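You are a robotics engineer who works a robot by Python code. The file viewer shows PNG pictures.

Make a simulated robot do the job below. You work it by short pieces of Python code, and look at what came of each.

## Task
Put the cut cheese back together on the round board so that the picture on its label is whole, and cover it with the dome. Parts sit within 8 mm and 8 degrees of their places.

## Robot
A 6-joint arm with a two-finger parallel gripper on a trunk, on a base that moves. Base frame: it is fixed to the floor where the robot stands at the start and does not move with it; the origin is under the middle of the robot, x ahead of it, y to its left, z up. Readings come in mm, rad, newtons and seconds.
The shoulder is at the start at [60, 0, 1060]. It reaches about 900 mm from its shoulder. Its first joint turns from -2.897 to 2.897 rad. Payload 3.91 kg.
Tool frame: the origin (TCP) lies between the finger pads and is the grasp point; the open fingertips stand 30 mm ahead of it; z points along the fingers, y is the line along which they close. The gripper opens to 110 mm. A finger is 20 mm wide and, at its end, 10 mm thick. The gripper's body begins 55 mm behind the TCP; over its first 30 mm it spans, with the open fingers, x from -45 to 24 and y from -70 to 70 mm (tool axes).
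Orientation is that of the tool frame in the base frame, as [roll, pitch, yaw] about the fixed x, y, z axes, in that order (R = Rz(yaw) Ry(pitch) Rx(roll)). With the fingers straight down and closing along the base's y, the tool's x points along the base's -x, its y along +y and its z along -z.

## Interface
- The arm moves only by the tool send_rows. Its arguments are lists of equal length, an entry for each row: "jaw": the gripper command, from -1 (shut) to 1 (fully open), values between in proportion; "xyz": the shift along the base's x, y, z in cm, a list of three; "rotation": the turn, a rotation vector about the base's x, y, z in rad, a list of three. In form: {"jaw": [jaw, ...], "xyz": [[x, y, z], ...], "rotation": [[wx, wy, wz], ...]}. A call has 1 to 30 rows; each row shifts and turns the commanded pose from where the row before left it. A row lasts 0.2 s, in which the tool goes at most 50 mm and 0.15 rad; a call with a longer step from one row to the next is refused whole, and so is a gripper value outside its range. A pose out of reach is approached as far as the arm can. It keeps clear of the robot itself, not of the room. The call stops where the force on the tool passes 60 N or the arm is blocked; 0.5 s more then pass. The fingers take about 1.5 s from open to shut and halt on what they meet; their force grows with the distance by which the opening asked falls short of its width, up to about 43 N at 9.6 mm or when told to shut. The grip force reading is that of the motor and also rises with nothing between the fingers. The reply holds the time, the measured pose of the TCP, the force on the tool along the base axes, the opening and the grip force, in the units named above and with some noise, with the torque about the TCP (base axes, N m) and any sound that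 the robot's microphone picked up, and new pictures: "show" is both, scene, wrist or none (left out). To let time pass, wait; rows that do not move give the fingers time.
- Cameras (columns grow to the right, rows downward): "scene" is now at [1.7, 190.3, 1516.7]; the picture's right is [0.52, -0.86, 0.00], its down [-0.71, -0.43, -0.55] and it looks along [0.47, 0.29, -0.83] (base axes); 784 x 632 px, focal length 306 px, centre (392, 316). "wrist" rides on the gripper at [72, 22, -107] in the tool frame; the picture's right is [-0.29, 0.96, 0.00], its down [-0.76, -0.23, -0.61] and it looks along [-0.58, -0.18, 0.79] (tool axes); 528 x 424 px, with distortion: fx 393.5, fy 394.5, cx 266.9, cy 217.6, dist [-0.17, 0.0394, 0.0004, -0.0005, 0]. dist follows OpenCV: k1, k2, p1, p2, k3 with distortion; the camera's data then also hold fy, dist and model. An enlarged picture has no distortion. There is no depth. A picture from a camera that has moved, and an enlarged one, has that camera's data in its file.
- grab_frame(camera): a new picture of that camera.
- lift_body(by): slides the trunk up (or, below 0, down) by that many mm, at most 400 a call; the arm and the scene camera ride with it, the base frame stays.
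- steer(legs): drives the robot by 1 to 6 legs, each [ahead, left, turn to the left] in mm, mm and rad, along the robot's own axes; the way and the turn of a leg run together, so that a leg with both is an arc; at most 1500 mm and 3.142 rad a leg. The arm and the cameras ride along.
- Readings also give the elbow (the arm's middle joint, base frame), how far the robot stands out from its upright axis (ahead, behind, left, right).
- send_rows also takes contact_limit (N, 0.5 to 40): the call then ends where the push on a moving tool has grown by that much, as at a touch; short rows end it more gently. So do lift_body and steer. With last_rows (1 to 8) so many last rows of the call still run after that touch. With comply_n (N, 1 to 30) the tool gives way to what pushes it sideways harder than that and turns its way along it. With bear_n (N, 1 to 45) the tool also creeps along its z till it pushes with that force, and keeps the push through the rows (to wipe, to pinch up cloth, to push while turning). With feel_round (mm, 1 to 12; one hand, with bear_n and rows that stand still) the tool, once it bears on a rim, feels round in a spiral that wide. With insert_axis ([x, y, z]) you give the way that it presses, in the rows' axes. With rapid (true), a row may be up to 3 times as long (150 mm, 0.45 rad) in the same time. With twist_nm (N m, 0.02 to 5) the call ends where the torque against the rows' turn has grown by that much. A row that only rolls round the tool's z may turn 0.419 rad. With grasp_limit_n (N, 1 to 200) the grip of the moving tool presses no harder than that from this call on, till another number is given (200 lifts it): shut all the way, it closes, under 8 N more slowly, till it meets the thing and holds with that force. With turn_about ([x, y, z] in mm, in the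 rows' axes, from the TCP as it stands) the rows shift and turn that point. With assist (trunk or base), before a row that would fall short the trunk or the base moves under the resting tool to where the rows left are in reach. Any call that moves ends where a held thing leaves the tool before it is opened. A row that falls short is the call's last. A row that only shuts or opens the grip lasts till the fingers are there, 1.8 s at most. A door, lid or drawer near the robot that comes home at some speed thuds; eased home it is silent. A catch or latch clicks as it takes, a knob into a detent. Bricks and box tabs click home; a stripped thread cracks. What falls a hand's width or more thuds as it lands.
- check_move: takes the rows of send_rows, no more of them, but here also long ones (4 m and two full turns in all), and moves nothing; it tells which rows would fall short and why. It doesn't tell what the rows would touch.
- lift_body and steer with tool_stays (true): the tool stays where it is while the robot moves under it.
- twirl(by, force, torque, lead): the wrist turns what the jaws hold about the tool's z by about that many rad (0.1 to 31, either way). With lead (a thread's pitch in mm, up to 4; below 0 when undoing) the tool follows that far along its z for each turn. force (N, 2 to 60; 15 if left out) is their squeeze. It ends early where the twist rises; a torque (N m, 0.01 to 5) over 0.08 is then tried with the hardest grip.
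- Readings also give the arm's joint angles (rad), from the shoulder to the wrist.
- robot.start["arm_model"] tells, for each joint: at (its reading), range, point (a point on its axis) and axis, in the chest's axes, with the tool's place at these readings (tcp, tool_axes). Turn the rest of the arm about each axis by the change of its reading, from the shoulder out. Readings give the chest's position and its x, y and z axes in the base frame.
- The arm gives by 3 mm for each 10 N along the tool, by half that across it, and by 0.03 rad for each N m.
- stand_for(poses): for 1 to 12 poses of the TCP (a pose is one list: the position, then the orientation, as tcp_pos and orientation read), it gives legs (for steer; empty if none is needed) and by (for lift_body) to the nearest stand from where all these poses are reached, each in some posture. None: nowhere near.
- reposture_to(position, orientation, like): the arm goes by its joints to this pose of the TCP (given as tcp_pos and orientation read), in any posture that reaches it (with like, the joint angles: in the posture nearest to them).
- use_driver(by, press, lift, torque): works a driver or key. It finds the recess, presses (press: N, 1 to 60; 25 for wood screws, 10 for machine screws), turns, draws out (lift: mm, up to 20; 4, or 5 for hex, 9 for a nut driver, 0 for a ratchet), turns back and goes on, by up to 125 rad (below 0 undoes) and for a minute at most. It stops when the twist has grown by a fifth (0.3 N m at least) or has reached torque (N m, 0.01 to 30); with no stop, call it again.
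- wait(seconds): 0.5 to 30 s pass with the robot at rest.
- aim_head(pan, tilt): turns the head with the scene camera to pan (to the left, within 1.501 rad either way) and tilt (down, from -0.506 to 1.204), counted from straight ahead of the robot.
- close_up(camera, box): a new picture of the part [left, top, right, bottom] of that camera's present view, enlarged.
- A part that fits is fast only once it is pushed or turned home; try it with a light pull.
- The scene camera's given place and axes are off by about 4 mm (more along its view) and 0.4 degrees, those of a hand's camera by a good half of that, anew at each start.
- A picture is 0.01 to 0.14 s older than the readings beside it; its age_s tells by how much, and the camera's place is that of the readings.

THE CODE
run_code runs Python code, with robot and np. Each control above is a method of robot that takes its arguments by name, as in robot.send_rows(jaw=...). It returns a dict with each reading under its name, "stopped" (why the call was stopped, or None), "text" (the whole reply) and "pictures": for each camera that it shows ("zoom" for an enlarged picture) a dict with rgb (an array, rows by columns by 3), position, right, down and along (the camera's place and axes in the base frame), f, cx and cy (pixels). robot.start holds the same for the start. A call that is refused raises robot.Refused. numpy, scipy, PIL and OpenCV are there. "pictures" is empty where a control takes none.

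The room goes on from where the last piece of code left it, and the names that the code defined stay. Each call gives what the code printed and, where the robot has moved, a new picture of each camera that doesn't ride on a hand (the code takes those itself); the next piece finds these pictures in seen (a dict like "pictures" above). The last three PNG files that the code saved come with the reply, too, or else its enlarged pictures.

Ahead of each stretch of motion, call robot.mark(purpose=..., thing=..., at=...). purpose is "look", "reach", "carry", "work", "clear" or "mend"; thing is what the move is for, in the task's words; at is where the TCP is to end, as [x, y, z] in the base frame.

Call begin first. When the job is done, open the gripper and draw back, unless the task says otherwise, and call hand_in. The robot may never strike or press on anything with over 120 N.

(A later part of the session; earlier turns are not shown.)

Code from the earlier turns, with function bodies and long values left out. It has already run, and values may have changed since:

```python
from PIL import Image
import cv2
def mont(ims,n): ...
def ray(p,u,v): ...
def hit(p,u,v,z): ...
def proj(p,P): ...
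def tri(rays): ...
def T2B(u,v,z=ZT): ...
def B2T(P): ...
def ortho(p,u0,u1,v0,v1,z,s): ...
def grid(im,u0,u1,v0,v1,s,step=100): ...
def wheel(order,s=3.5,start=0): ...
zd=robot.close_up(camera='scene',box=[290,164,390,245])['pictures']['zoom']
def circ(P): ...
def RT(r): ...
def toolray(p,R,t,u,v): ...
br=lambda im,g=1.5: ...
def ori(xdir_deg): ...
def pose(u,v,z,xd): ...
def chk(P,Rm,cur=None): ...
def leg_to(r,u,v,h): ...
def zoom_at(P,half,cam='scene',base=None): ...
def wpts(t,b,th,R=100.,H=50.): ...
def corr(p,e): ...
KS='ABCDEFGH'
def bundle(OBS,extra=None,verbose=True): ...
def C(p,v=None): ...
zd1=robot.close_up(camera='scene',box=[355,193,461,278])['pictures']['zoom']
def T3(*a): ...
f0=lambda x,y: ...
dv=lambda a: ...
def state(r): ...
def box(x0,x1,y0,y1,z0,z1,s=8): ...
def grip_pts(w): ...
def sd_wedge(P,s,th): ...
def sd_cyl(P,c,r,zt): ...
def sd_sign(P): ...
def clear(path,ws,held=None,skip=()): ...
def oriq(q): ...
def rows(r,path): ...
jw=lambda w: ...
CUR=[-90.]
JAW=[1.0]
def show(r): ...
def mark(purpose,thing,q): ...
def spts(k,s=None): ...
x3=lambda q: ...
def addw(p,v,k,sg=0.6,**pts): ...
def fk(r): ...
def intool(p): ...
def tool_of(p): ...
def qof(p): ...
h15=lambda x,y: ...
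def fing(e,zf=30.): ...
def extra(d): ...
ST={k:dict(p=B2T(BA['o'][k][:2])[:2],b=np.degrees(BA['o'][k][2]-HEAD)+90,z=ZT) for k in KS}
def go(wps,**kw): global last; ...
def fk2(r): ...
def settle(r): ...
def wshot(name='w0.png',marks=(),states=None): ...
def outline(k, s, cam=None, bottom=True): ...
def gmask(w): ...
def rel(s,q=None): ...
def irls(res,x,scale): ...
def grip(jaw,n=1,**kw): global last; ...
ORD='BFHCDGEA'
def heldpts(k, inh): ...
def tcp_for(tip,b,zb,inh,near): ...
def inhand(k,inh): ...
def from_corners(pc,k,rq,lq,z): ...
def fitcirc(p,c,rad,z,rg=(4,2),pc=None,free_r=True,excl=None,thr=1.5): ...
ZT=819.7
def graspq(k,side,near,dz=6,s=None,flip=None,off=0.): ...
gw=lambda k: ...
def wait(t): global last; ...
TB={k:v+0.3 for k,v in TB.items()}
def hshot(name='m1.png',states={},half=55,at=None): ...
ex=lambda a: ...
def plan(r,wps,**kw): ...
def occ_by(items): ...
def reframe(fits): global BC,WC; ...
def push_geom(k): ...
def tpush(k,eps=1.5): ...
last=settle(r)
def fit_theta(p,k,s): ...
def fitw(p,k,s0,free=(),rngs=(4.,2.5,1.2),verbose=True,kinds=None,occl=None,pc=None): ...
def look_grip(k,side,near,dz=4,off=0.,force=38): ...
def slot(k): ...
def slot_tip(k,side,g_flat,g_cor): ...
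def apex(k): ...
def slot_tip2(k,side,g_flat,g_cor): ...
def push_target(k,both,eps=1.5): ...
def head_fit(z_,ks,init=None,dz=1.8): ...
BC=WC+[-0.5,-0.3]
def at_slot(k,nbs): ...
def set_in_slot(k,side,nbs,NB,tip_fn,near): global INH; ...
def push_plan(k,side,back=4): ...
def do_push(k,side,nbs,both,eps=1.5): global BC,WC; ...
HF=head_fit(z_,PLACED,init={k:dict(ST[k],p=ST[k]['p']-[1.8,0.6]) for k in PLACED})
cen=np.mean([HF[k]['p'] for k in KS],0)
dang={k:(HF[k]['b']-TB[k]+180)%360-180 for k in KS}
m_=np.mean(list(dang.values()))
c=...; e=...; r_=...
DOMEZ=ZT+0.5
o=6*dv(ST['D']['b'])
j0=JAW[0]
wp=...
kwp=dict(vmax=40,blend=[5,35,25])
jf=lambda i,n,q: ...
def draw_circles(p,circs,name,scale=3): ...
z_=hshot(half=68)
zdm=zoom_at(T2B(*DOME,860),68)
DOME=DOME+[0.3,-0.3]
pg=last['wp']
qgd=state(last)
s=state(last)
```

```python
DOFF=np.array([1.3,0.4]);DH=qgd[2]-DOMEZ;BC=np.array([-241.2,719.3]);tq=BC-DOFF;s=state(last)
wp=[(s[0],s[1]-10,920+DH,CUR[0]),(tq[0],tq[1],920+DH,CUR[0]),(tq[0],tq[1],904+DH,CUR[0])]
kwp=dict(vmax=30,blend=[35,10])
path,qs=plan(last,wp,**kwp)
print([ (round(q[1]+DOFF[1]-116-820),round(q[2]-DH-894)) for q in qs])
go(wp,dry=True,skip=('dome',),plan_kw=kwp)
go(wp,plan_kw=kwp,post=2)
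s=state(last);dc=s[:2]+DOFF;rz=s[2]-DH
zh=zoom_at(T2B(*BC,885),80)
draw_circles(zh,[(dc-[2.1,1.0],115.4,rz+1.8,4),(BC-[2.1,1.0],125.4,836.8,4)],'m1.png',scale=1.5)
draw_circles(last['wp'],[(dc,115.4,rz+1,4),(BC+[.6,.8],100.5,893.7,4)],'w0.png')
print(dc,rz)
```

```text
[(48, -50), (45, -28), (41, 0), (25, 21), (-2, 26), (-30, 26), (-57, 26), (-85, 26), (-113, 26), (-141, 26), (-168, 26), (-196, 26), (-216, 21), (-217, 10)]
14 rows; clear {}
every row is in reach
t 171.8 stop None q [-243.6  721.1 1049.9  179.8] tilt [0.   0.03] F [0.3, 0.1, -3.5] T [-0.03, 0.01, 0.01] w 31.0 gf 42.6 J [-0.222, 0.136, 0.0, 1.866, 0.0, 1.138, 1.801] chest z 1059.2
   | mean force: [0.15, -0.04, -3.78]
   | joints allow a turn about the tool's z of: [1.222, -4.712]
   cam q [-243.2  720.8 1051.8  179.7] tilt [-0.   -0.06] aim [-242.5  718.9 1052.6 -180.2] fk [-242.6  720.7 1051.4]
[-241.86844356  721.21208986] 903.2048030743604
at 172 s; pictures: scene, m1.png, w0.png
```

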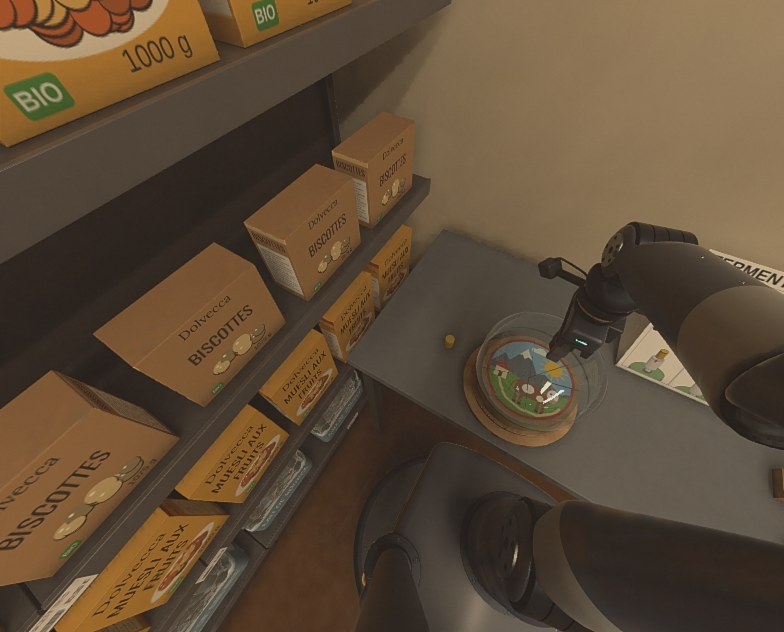

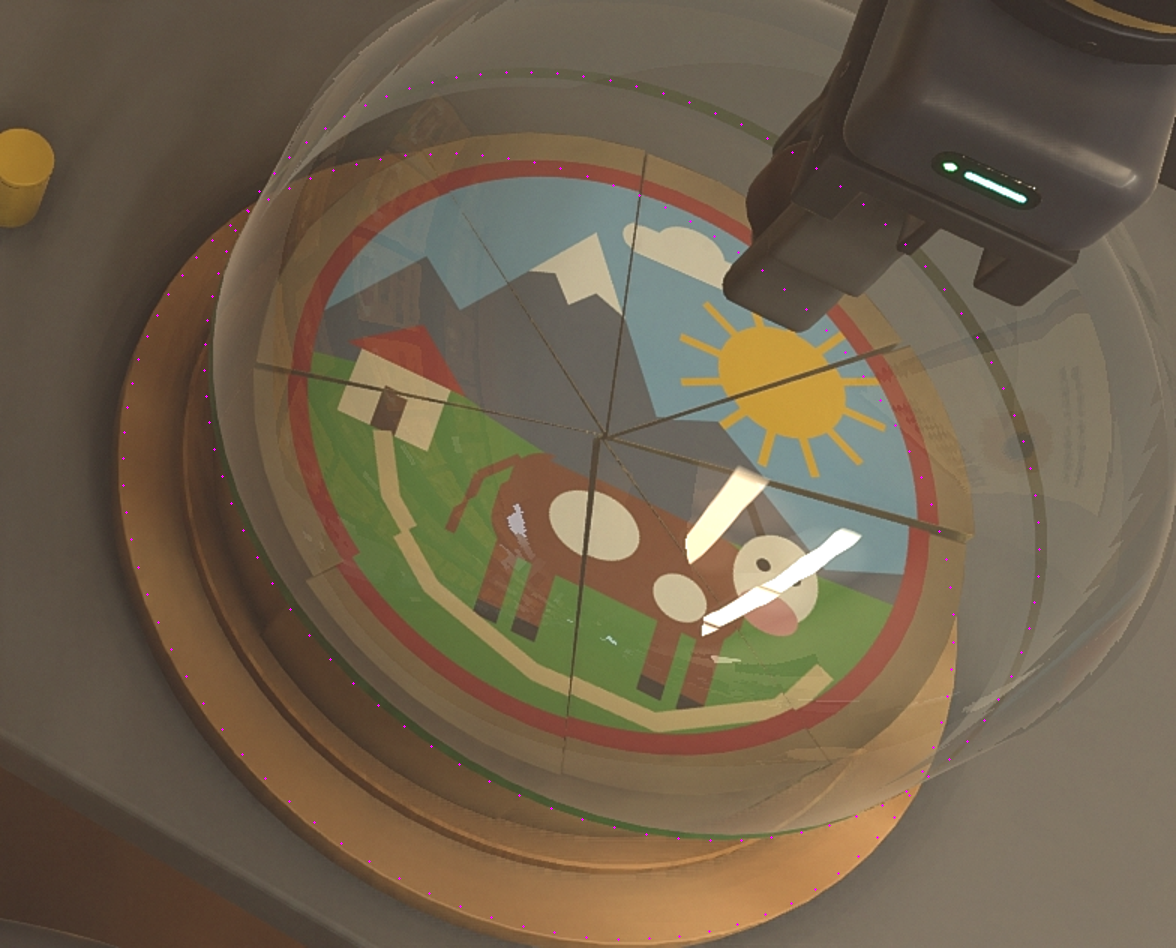

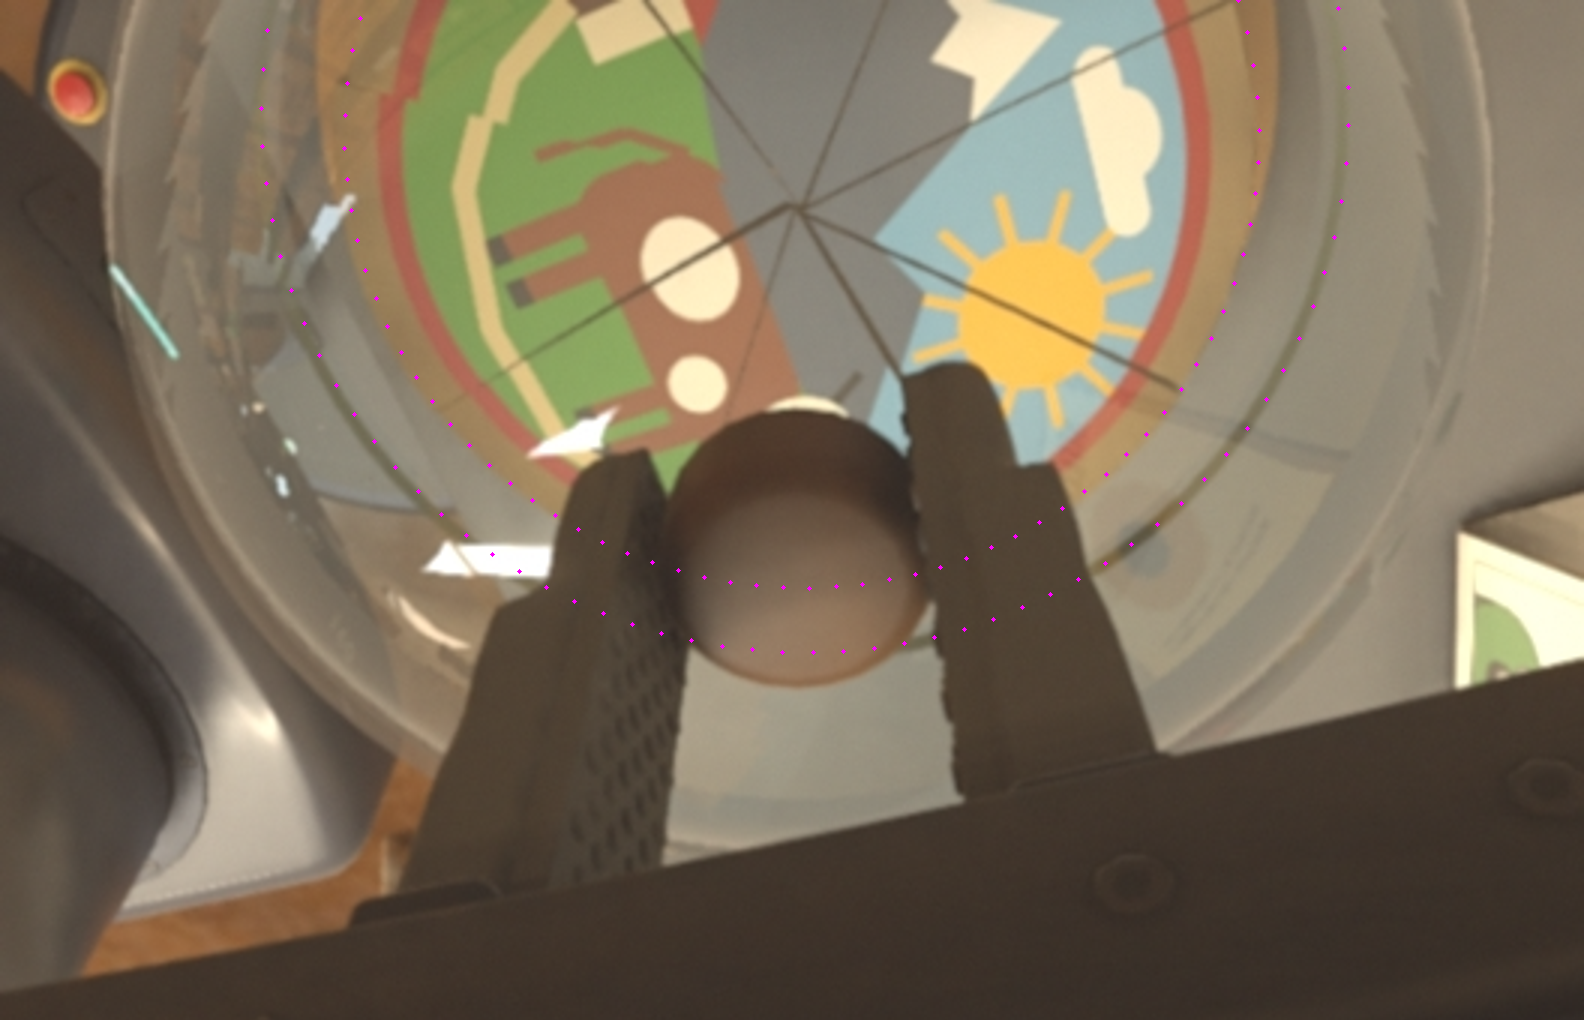

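```python
go([(tq[0],tq[1],885+DH,CUR[0]),(tq[0],tq[1],832.5+DH,CUR[0])],plan_kw=dict(vmax=4.5,blend=8),contact_limit=4)
s=state(last);dc=s[:2]+DOFF;rz=s[2]-DH;print(dc,rz)
zh=zoom_at(T2B(*BC,875),76)
draw_circles(zh,[(dc-[2.1,1.0],115.4,rz+1.8,6)],'m1.png',scale=1.5)
```

```text
t 176.2 stop stopped in row 18: the force on the tool changed by as much as was asked; the commanded pose now lies on the row's line, as far along as the tool got q [-243.3  719.2  982.5  179.8] tilt [0.   0.03] F [0.3, -0.1, 0.7] T [-0.08, 0.21, 0.08] w 31.0 gf 43.3 J [-0.223, 0.26, 0.0, 1.977, 0.0, 0.902, 1.803] chest z 1059.2
   | joints allow a turn about the tool's z of: [1.222, -4.712]
   | stopped in row 18: the force on the tool changed by as much as was asked; the commanded pose now lies on the row's line, as far along as the tool got
   cam q [-243.   718.9  983.1  179.7] tilt [0.01 0.07] aim [-242.5  718.9  981.1 -180.2] fk [-242.4  718.8  982.6]
[-241.71700841  719.25762781] 834.4286080278564
at 176 s; pictures: scene, m1.png
```

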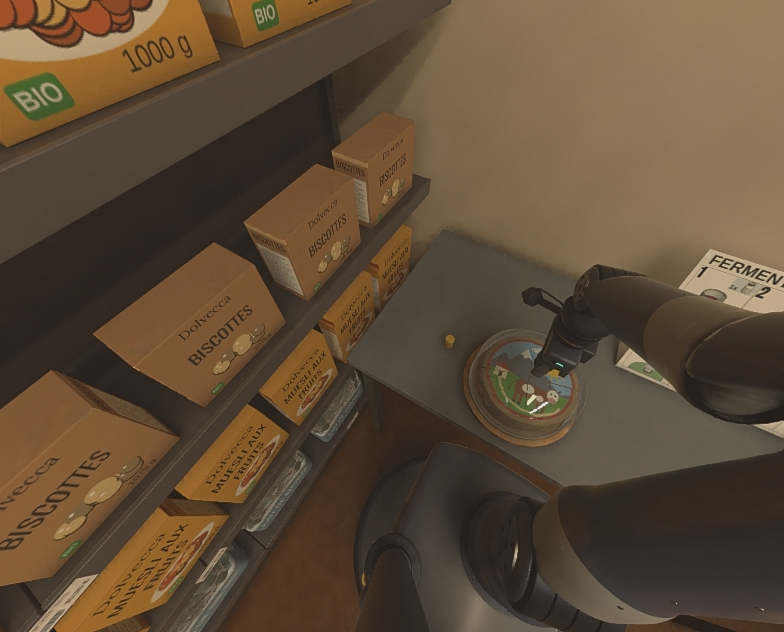

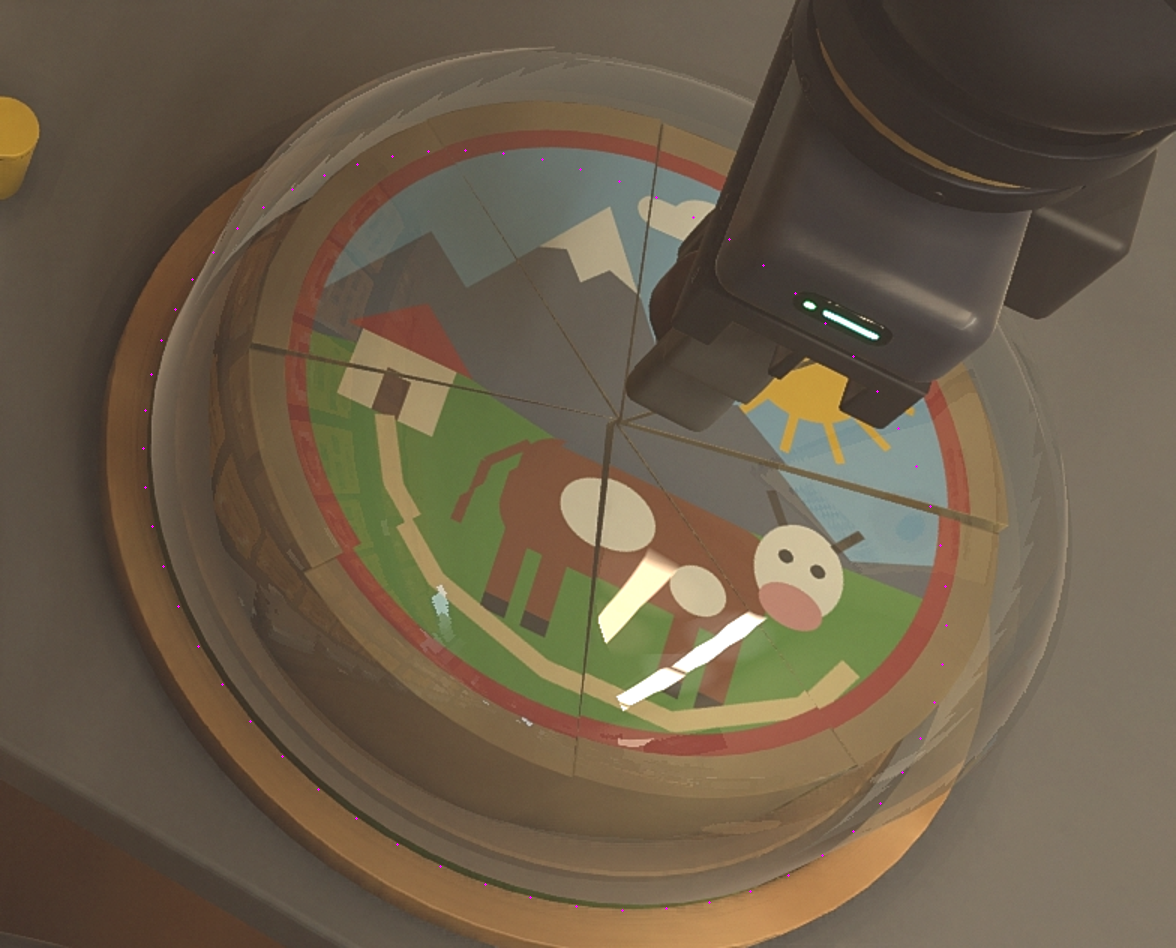

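```python
DOME=dc;DOMEZ=835.
end=(-130,690,1120,-175)
mark('clear','dome',end)
grip(jw(60))
s=state(last)
wp=[(s[0],s[1],1075,CUR[0]),end];jf=lambda i,n,q:jw(60) if i<2 else 1.0
go(wp,jaw=jf,plan_kw=dict(vmax=38,blend=35),post=2)
zh=zoom_at(T2B(*BC,875),76);Image.fromarray(br(zh['rgb'],1.4)).resize((1176,948),Image.BICUBIC).save('m1.png')
HF2=head_fit(zh,KS,init=HF)
cen=np.mean([HF2[k]['p'] for k in KS],0);dang={k:(HF2[k]['b']-TB[k]+180)%360-180 for k in KS};m_=np.mean(list(dang.values()))
print('centre',cen.round(1),{k:(float(np.linalg.norm(HF2[k]['p']-cen).round(1)),round(float(dang[k]-m_),1)) for k in ORD})
xb=fitcirc(zh,np.array([-243.3,718.3]),125.4,836.8,rg=(2,1),excl=lambda a:not 140<a<330,free_r=False)
xd_=fitcirc(zh,dc-[2.1,1.0],115.4,836.8,rg=(2.5,1.2),excl=lambda a:not 170<a<310,free_r=False)
zy=zoom_at(T2B(-429,741,850),30);print('yellow now',B2T(hit(C(zy),*[v for v in np.argwhere((zy['rgb'][...,0].astype(int)-zy['rgb'][...,2]>110)&(zy['rgb'][...,1]>100)).mean(0)[::-1]],845)).round(0))
```

```text
t 177.3 stop None q [-243.3  718.7  982.2  179.8] tilt [0.11 0.03] F [-0.1, 0.0, -0.6] T [-0.01, -0.05, 0.01] w 59.7 gf 0.0 J [-0.223, 0.26, 0.0, 1.979, 0.0, 0.902, 1.805] chest z 1059.2
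   | mean force: [-0.27, 0.41, -0.65]
   | joints allow a turn about the tool's z of: [1.222, -4.712]
t 179.4 stop None q [-131.6  692.2 1118.8 -174.9] tilt [0.11 0.04] F [-0.4, -0.6, 0.4] T [0.0, 0.01, 0.0] w 109.4 gf 0.1 J [0.154, -0.038, 0.0, 1.813, -0.002, 1.365, 1.333] chest z 1059.2
   | mean force: [-0.34, -0.1, 0.04]
   | joints allow a turn about the tool's z of: [1.571, -4.189]
   cam q [-130.9  692.4 1119.9 -174.8] tilt [ 0.12 -0.03] aim [-130  690 1120 -175] fk [-130.1  692.  1119.6]
A p [-243.   718.1] b 303.4 {} n [(0, 29, -0.01), (1, 21, -0.01), (2, 20, 0.1), (3, 20, -0.09)] mad 0.10
B p [-241.8  718.6] b -11.0 {} n [(0, 19, -0.16), (1, 31, 0.08), (2, 23, 0.0), (3, 23, -0.0)] mad 0.09
C p [-242.7  720.9] b 121.1 {} n [(0, 30, 0.01), (1, 24, -0.06), (2, 19, 0.25), (3, 19, -0.2)] mad 0.15
D p [-242.9  719.8] b 169.8 {} n [(0, 25, -0.03), (1, 30, -0.02), (2, 27, 0.16), (3, 27, -0.15)] mad 0.08
E p [-244.8  716.9] b -100.4 {} n [(0, 12, -0.05), (1, 30, 0.01), (2, 22, 0.01), (3, 22, -0.09)] mad 0.09
F p [-239.8  720.2] b 31.5 {} n [(0, 31, -0.21), (1, 31, 0.18), (2, 15, -0.02), (3, 15, -0.24)] mad 0.18
G p [-243.4  719.3] b 217.7 {} n [(0, 31, -0.11), (1, 12, 0.11), (2, 17, 0.18), (3, 17, -0.22)] mad 0.13
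H p [-241.5  720.2] b 74.9 {} n [(0, 31, -0.15), (1, 31, 0.12), (2, 24, -0.02), (3, 24, -0.15)] mad 0.13
centre [-242.5  719.2] {'B': (1.0, -1.0), 'F': (2.8, 0.1), 'H': (1.3, 0.4), 'C': (1.6, 0.2), 'D': (0.7, -0.2), 'G': (0.9, 0.7), 'E': (3.3, 0.5), 'A': (1.2, -0.7)}
circle [-244.8  717.4  125.4] 58 mad 0.16
circle [-242.3  718.4  115.4] 54 mad 0.36
code73:15: RuntimeWarning: Mean of empty slice.
  zy=zoom_at(T2B(-429,741,850),30);print('yellow now',B2T(hit(C(zy),*[v for v in np.argwhere((zy['rgb'][...,0].astype(int)-zy['rgb'][...,2]>110)&(zy['rgb'][...,1]>100)).mean(0)[::-1]],845)).round(0))
numpy/_core/_methods.py:136: RuntimeWarning: invalid value encountered in divide
  ret = um.true_divide(
yellow now [nan nan nan]
at 179 s; pictures: scene, m1.png
```

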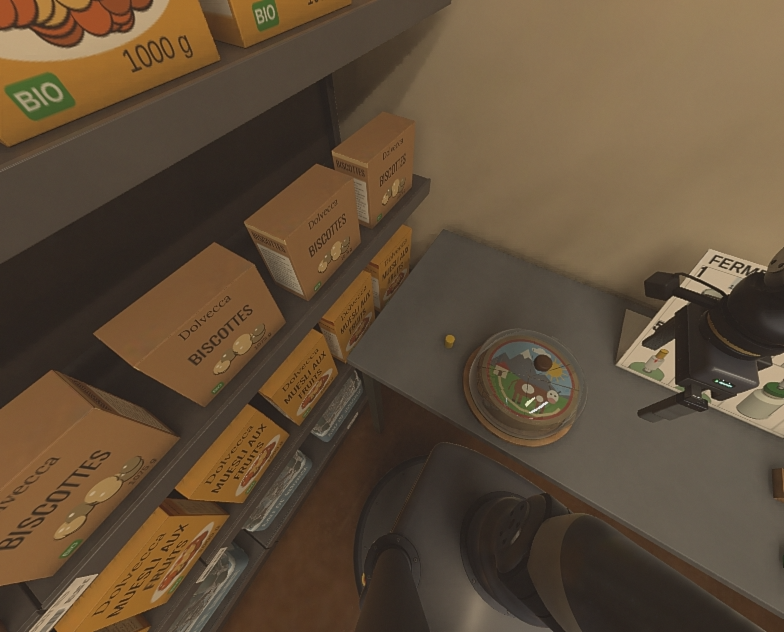

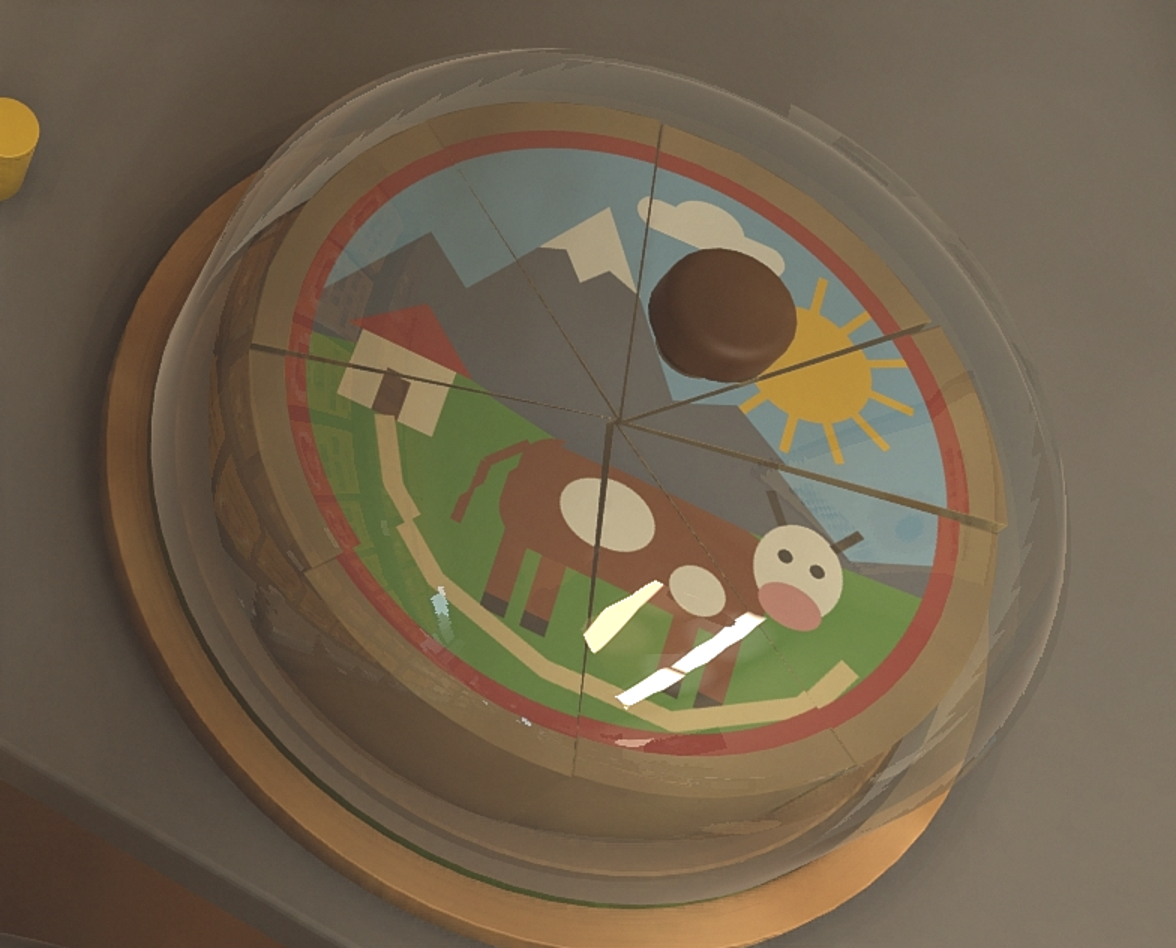

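Request:
hand_in()

```text
Handed in.
```

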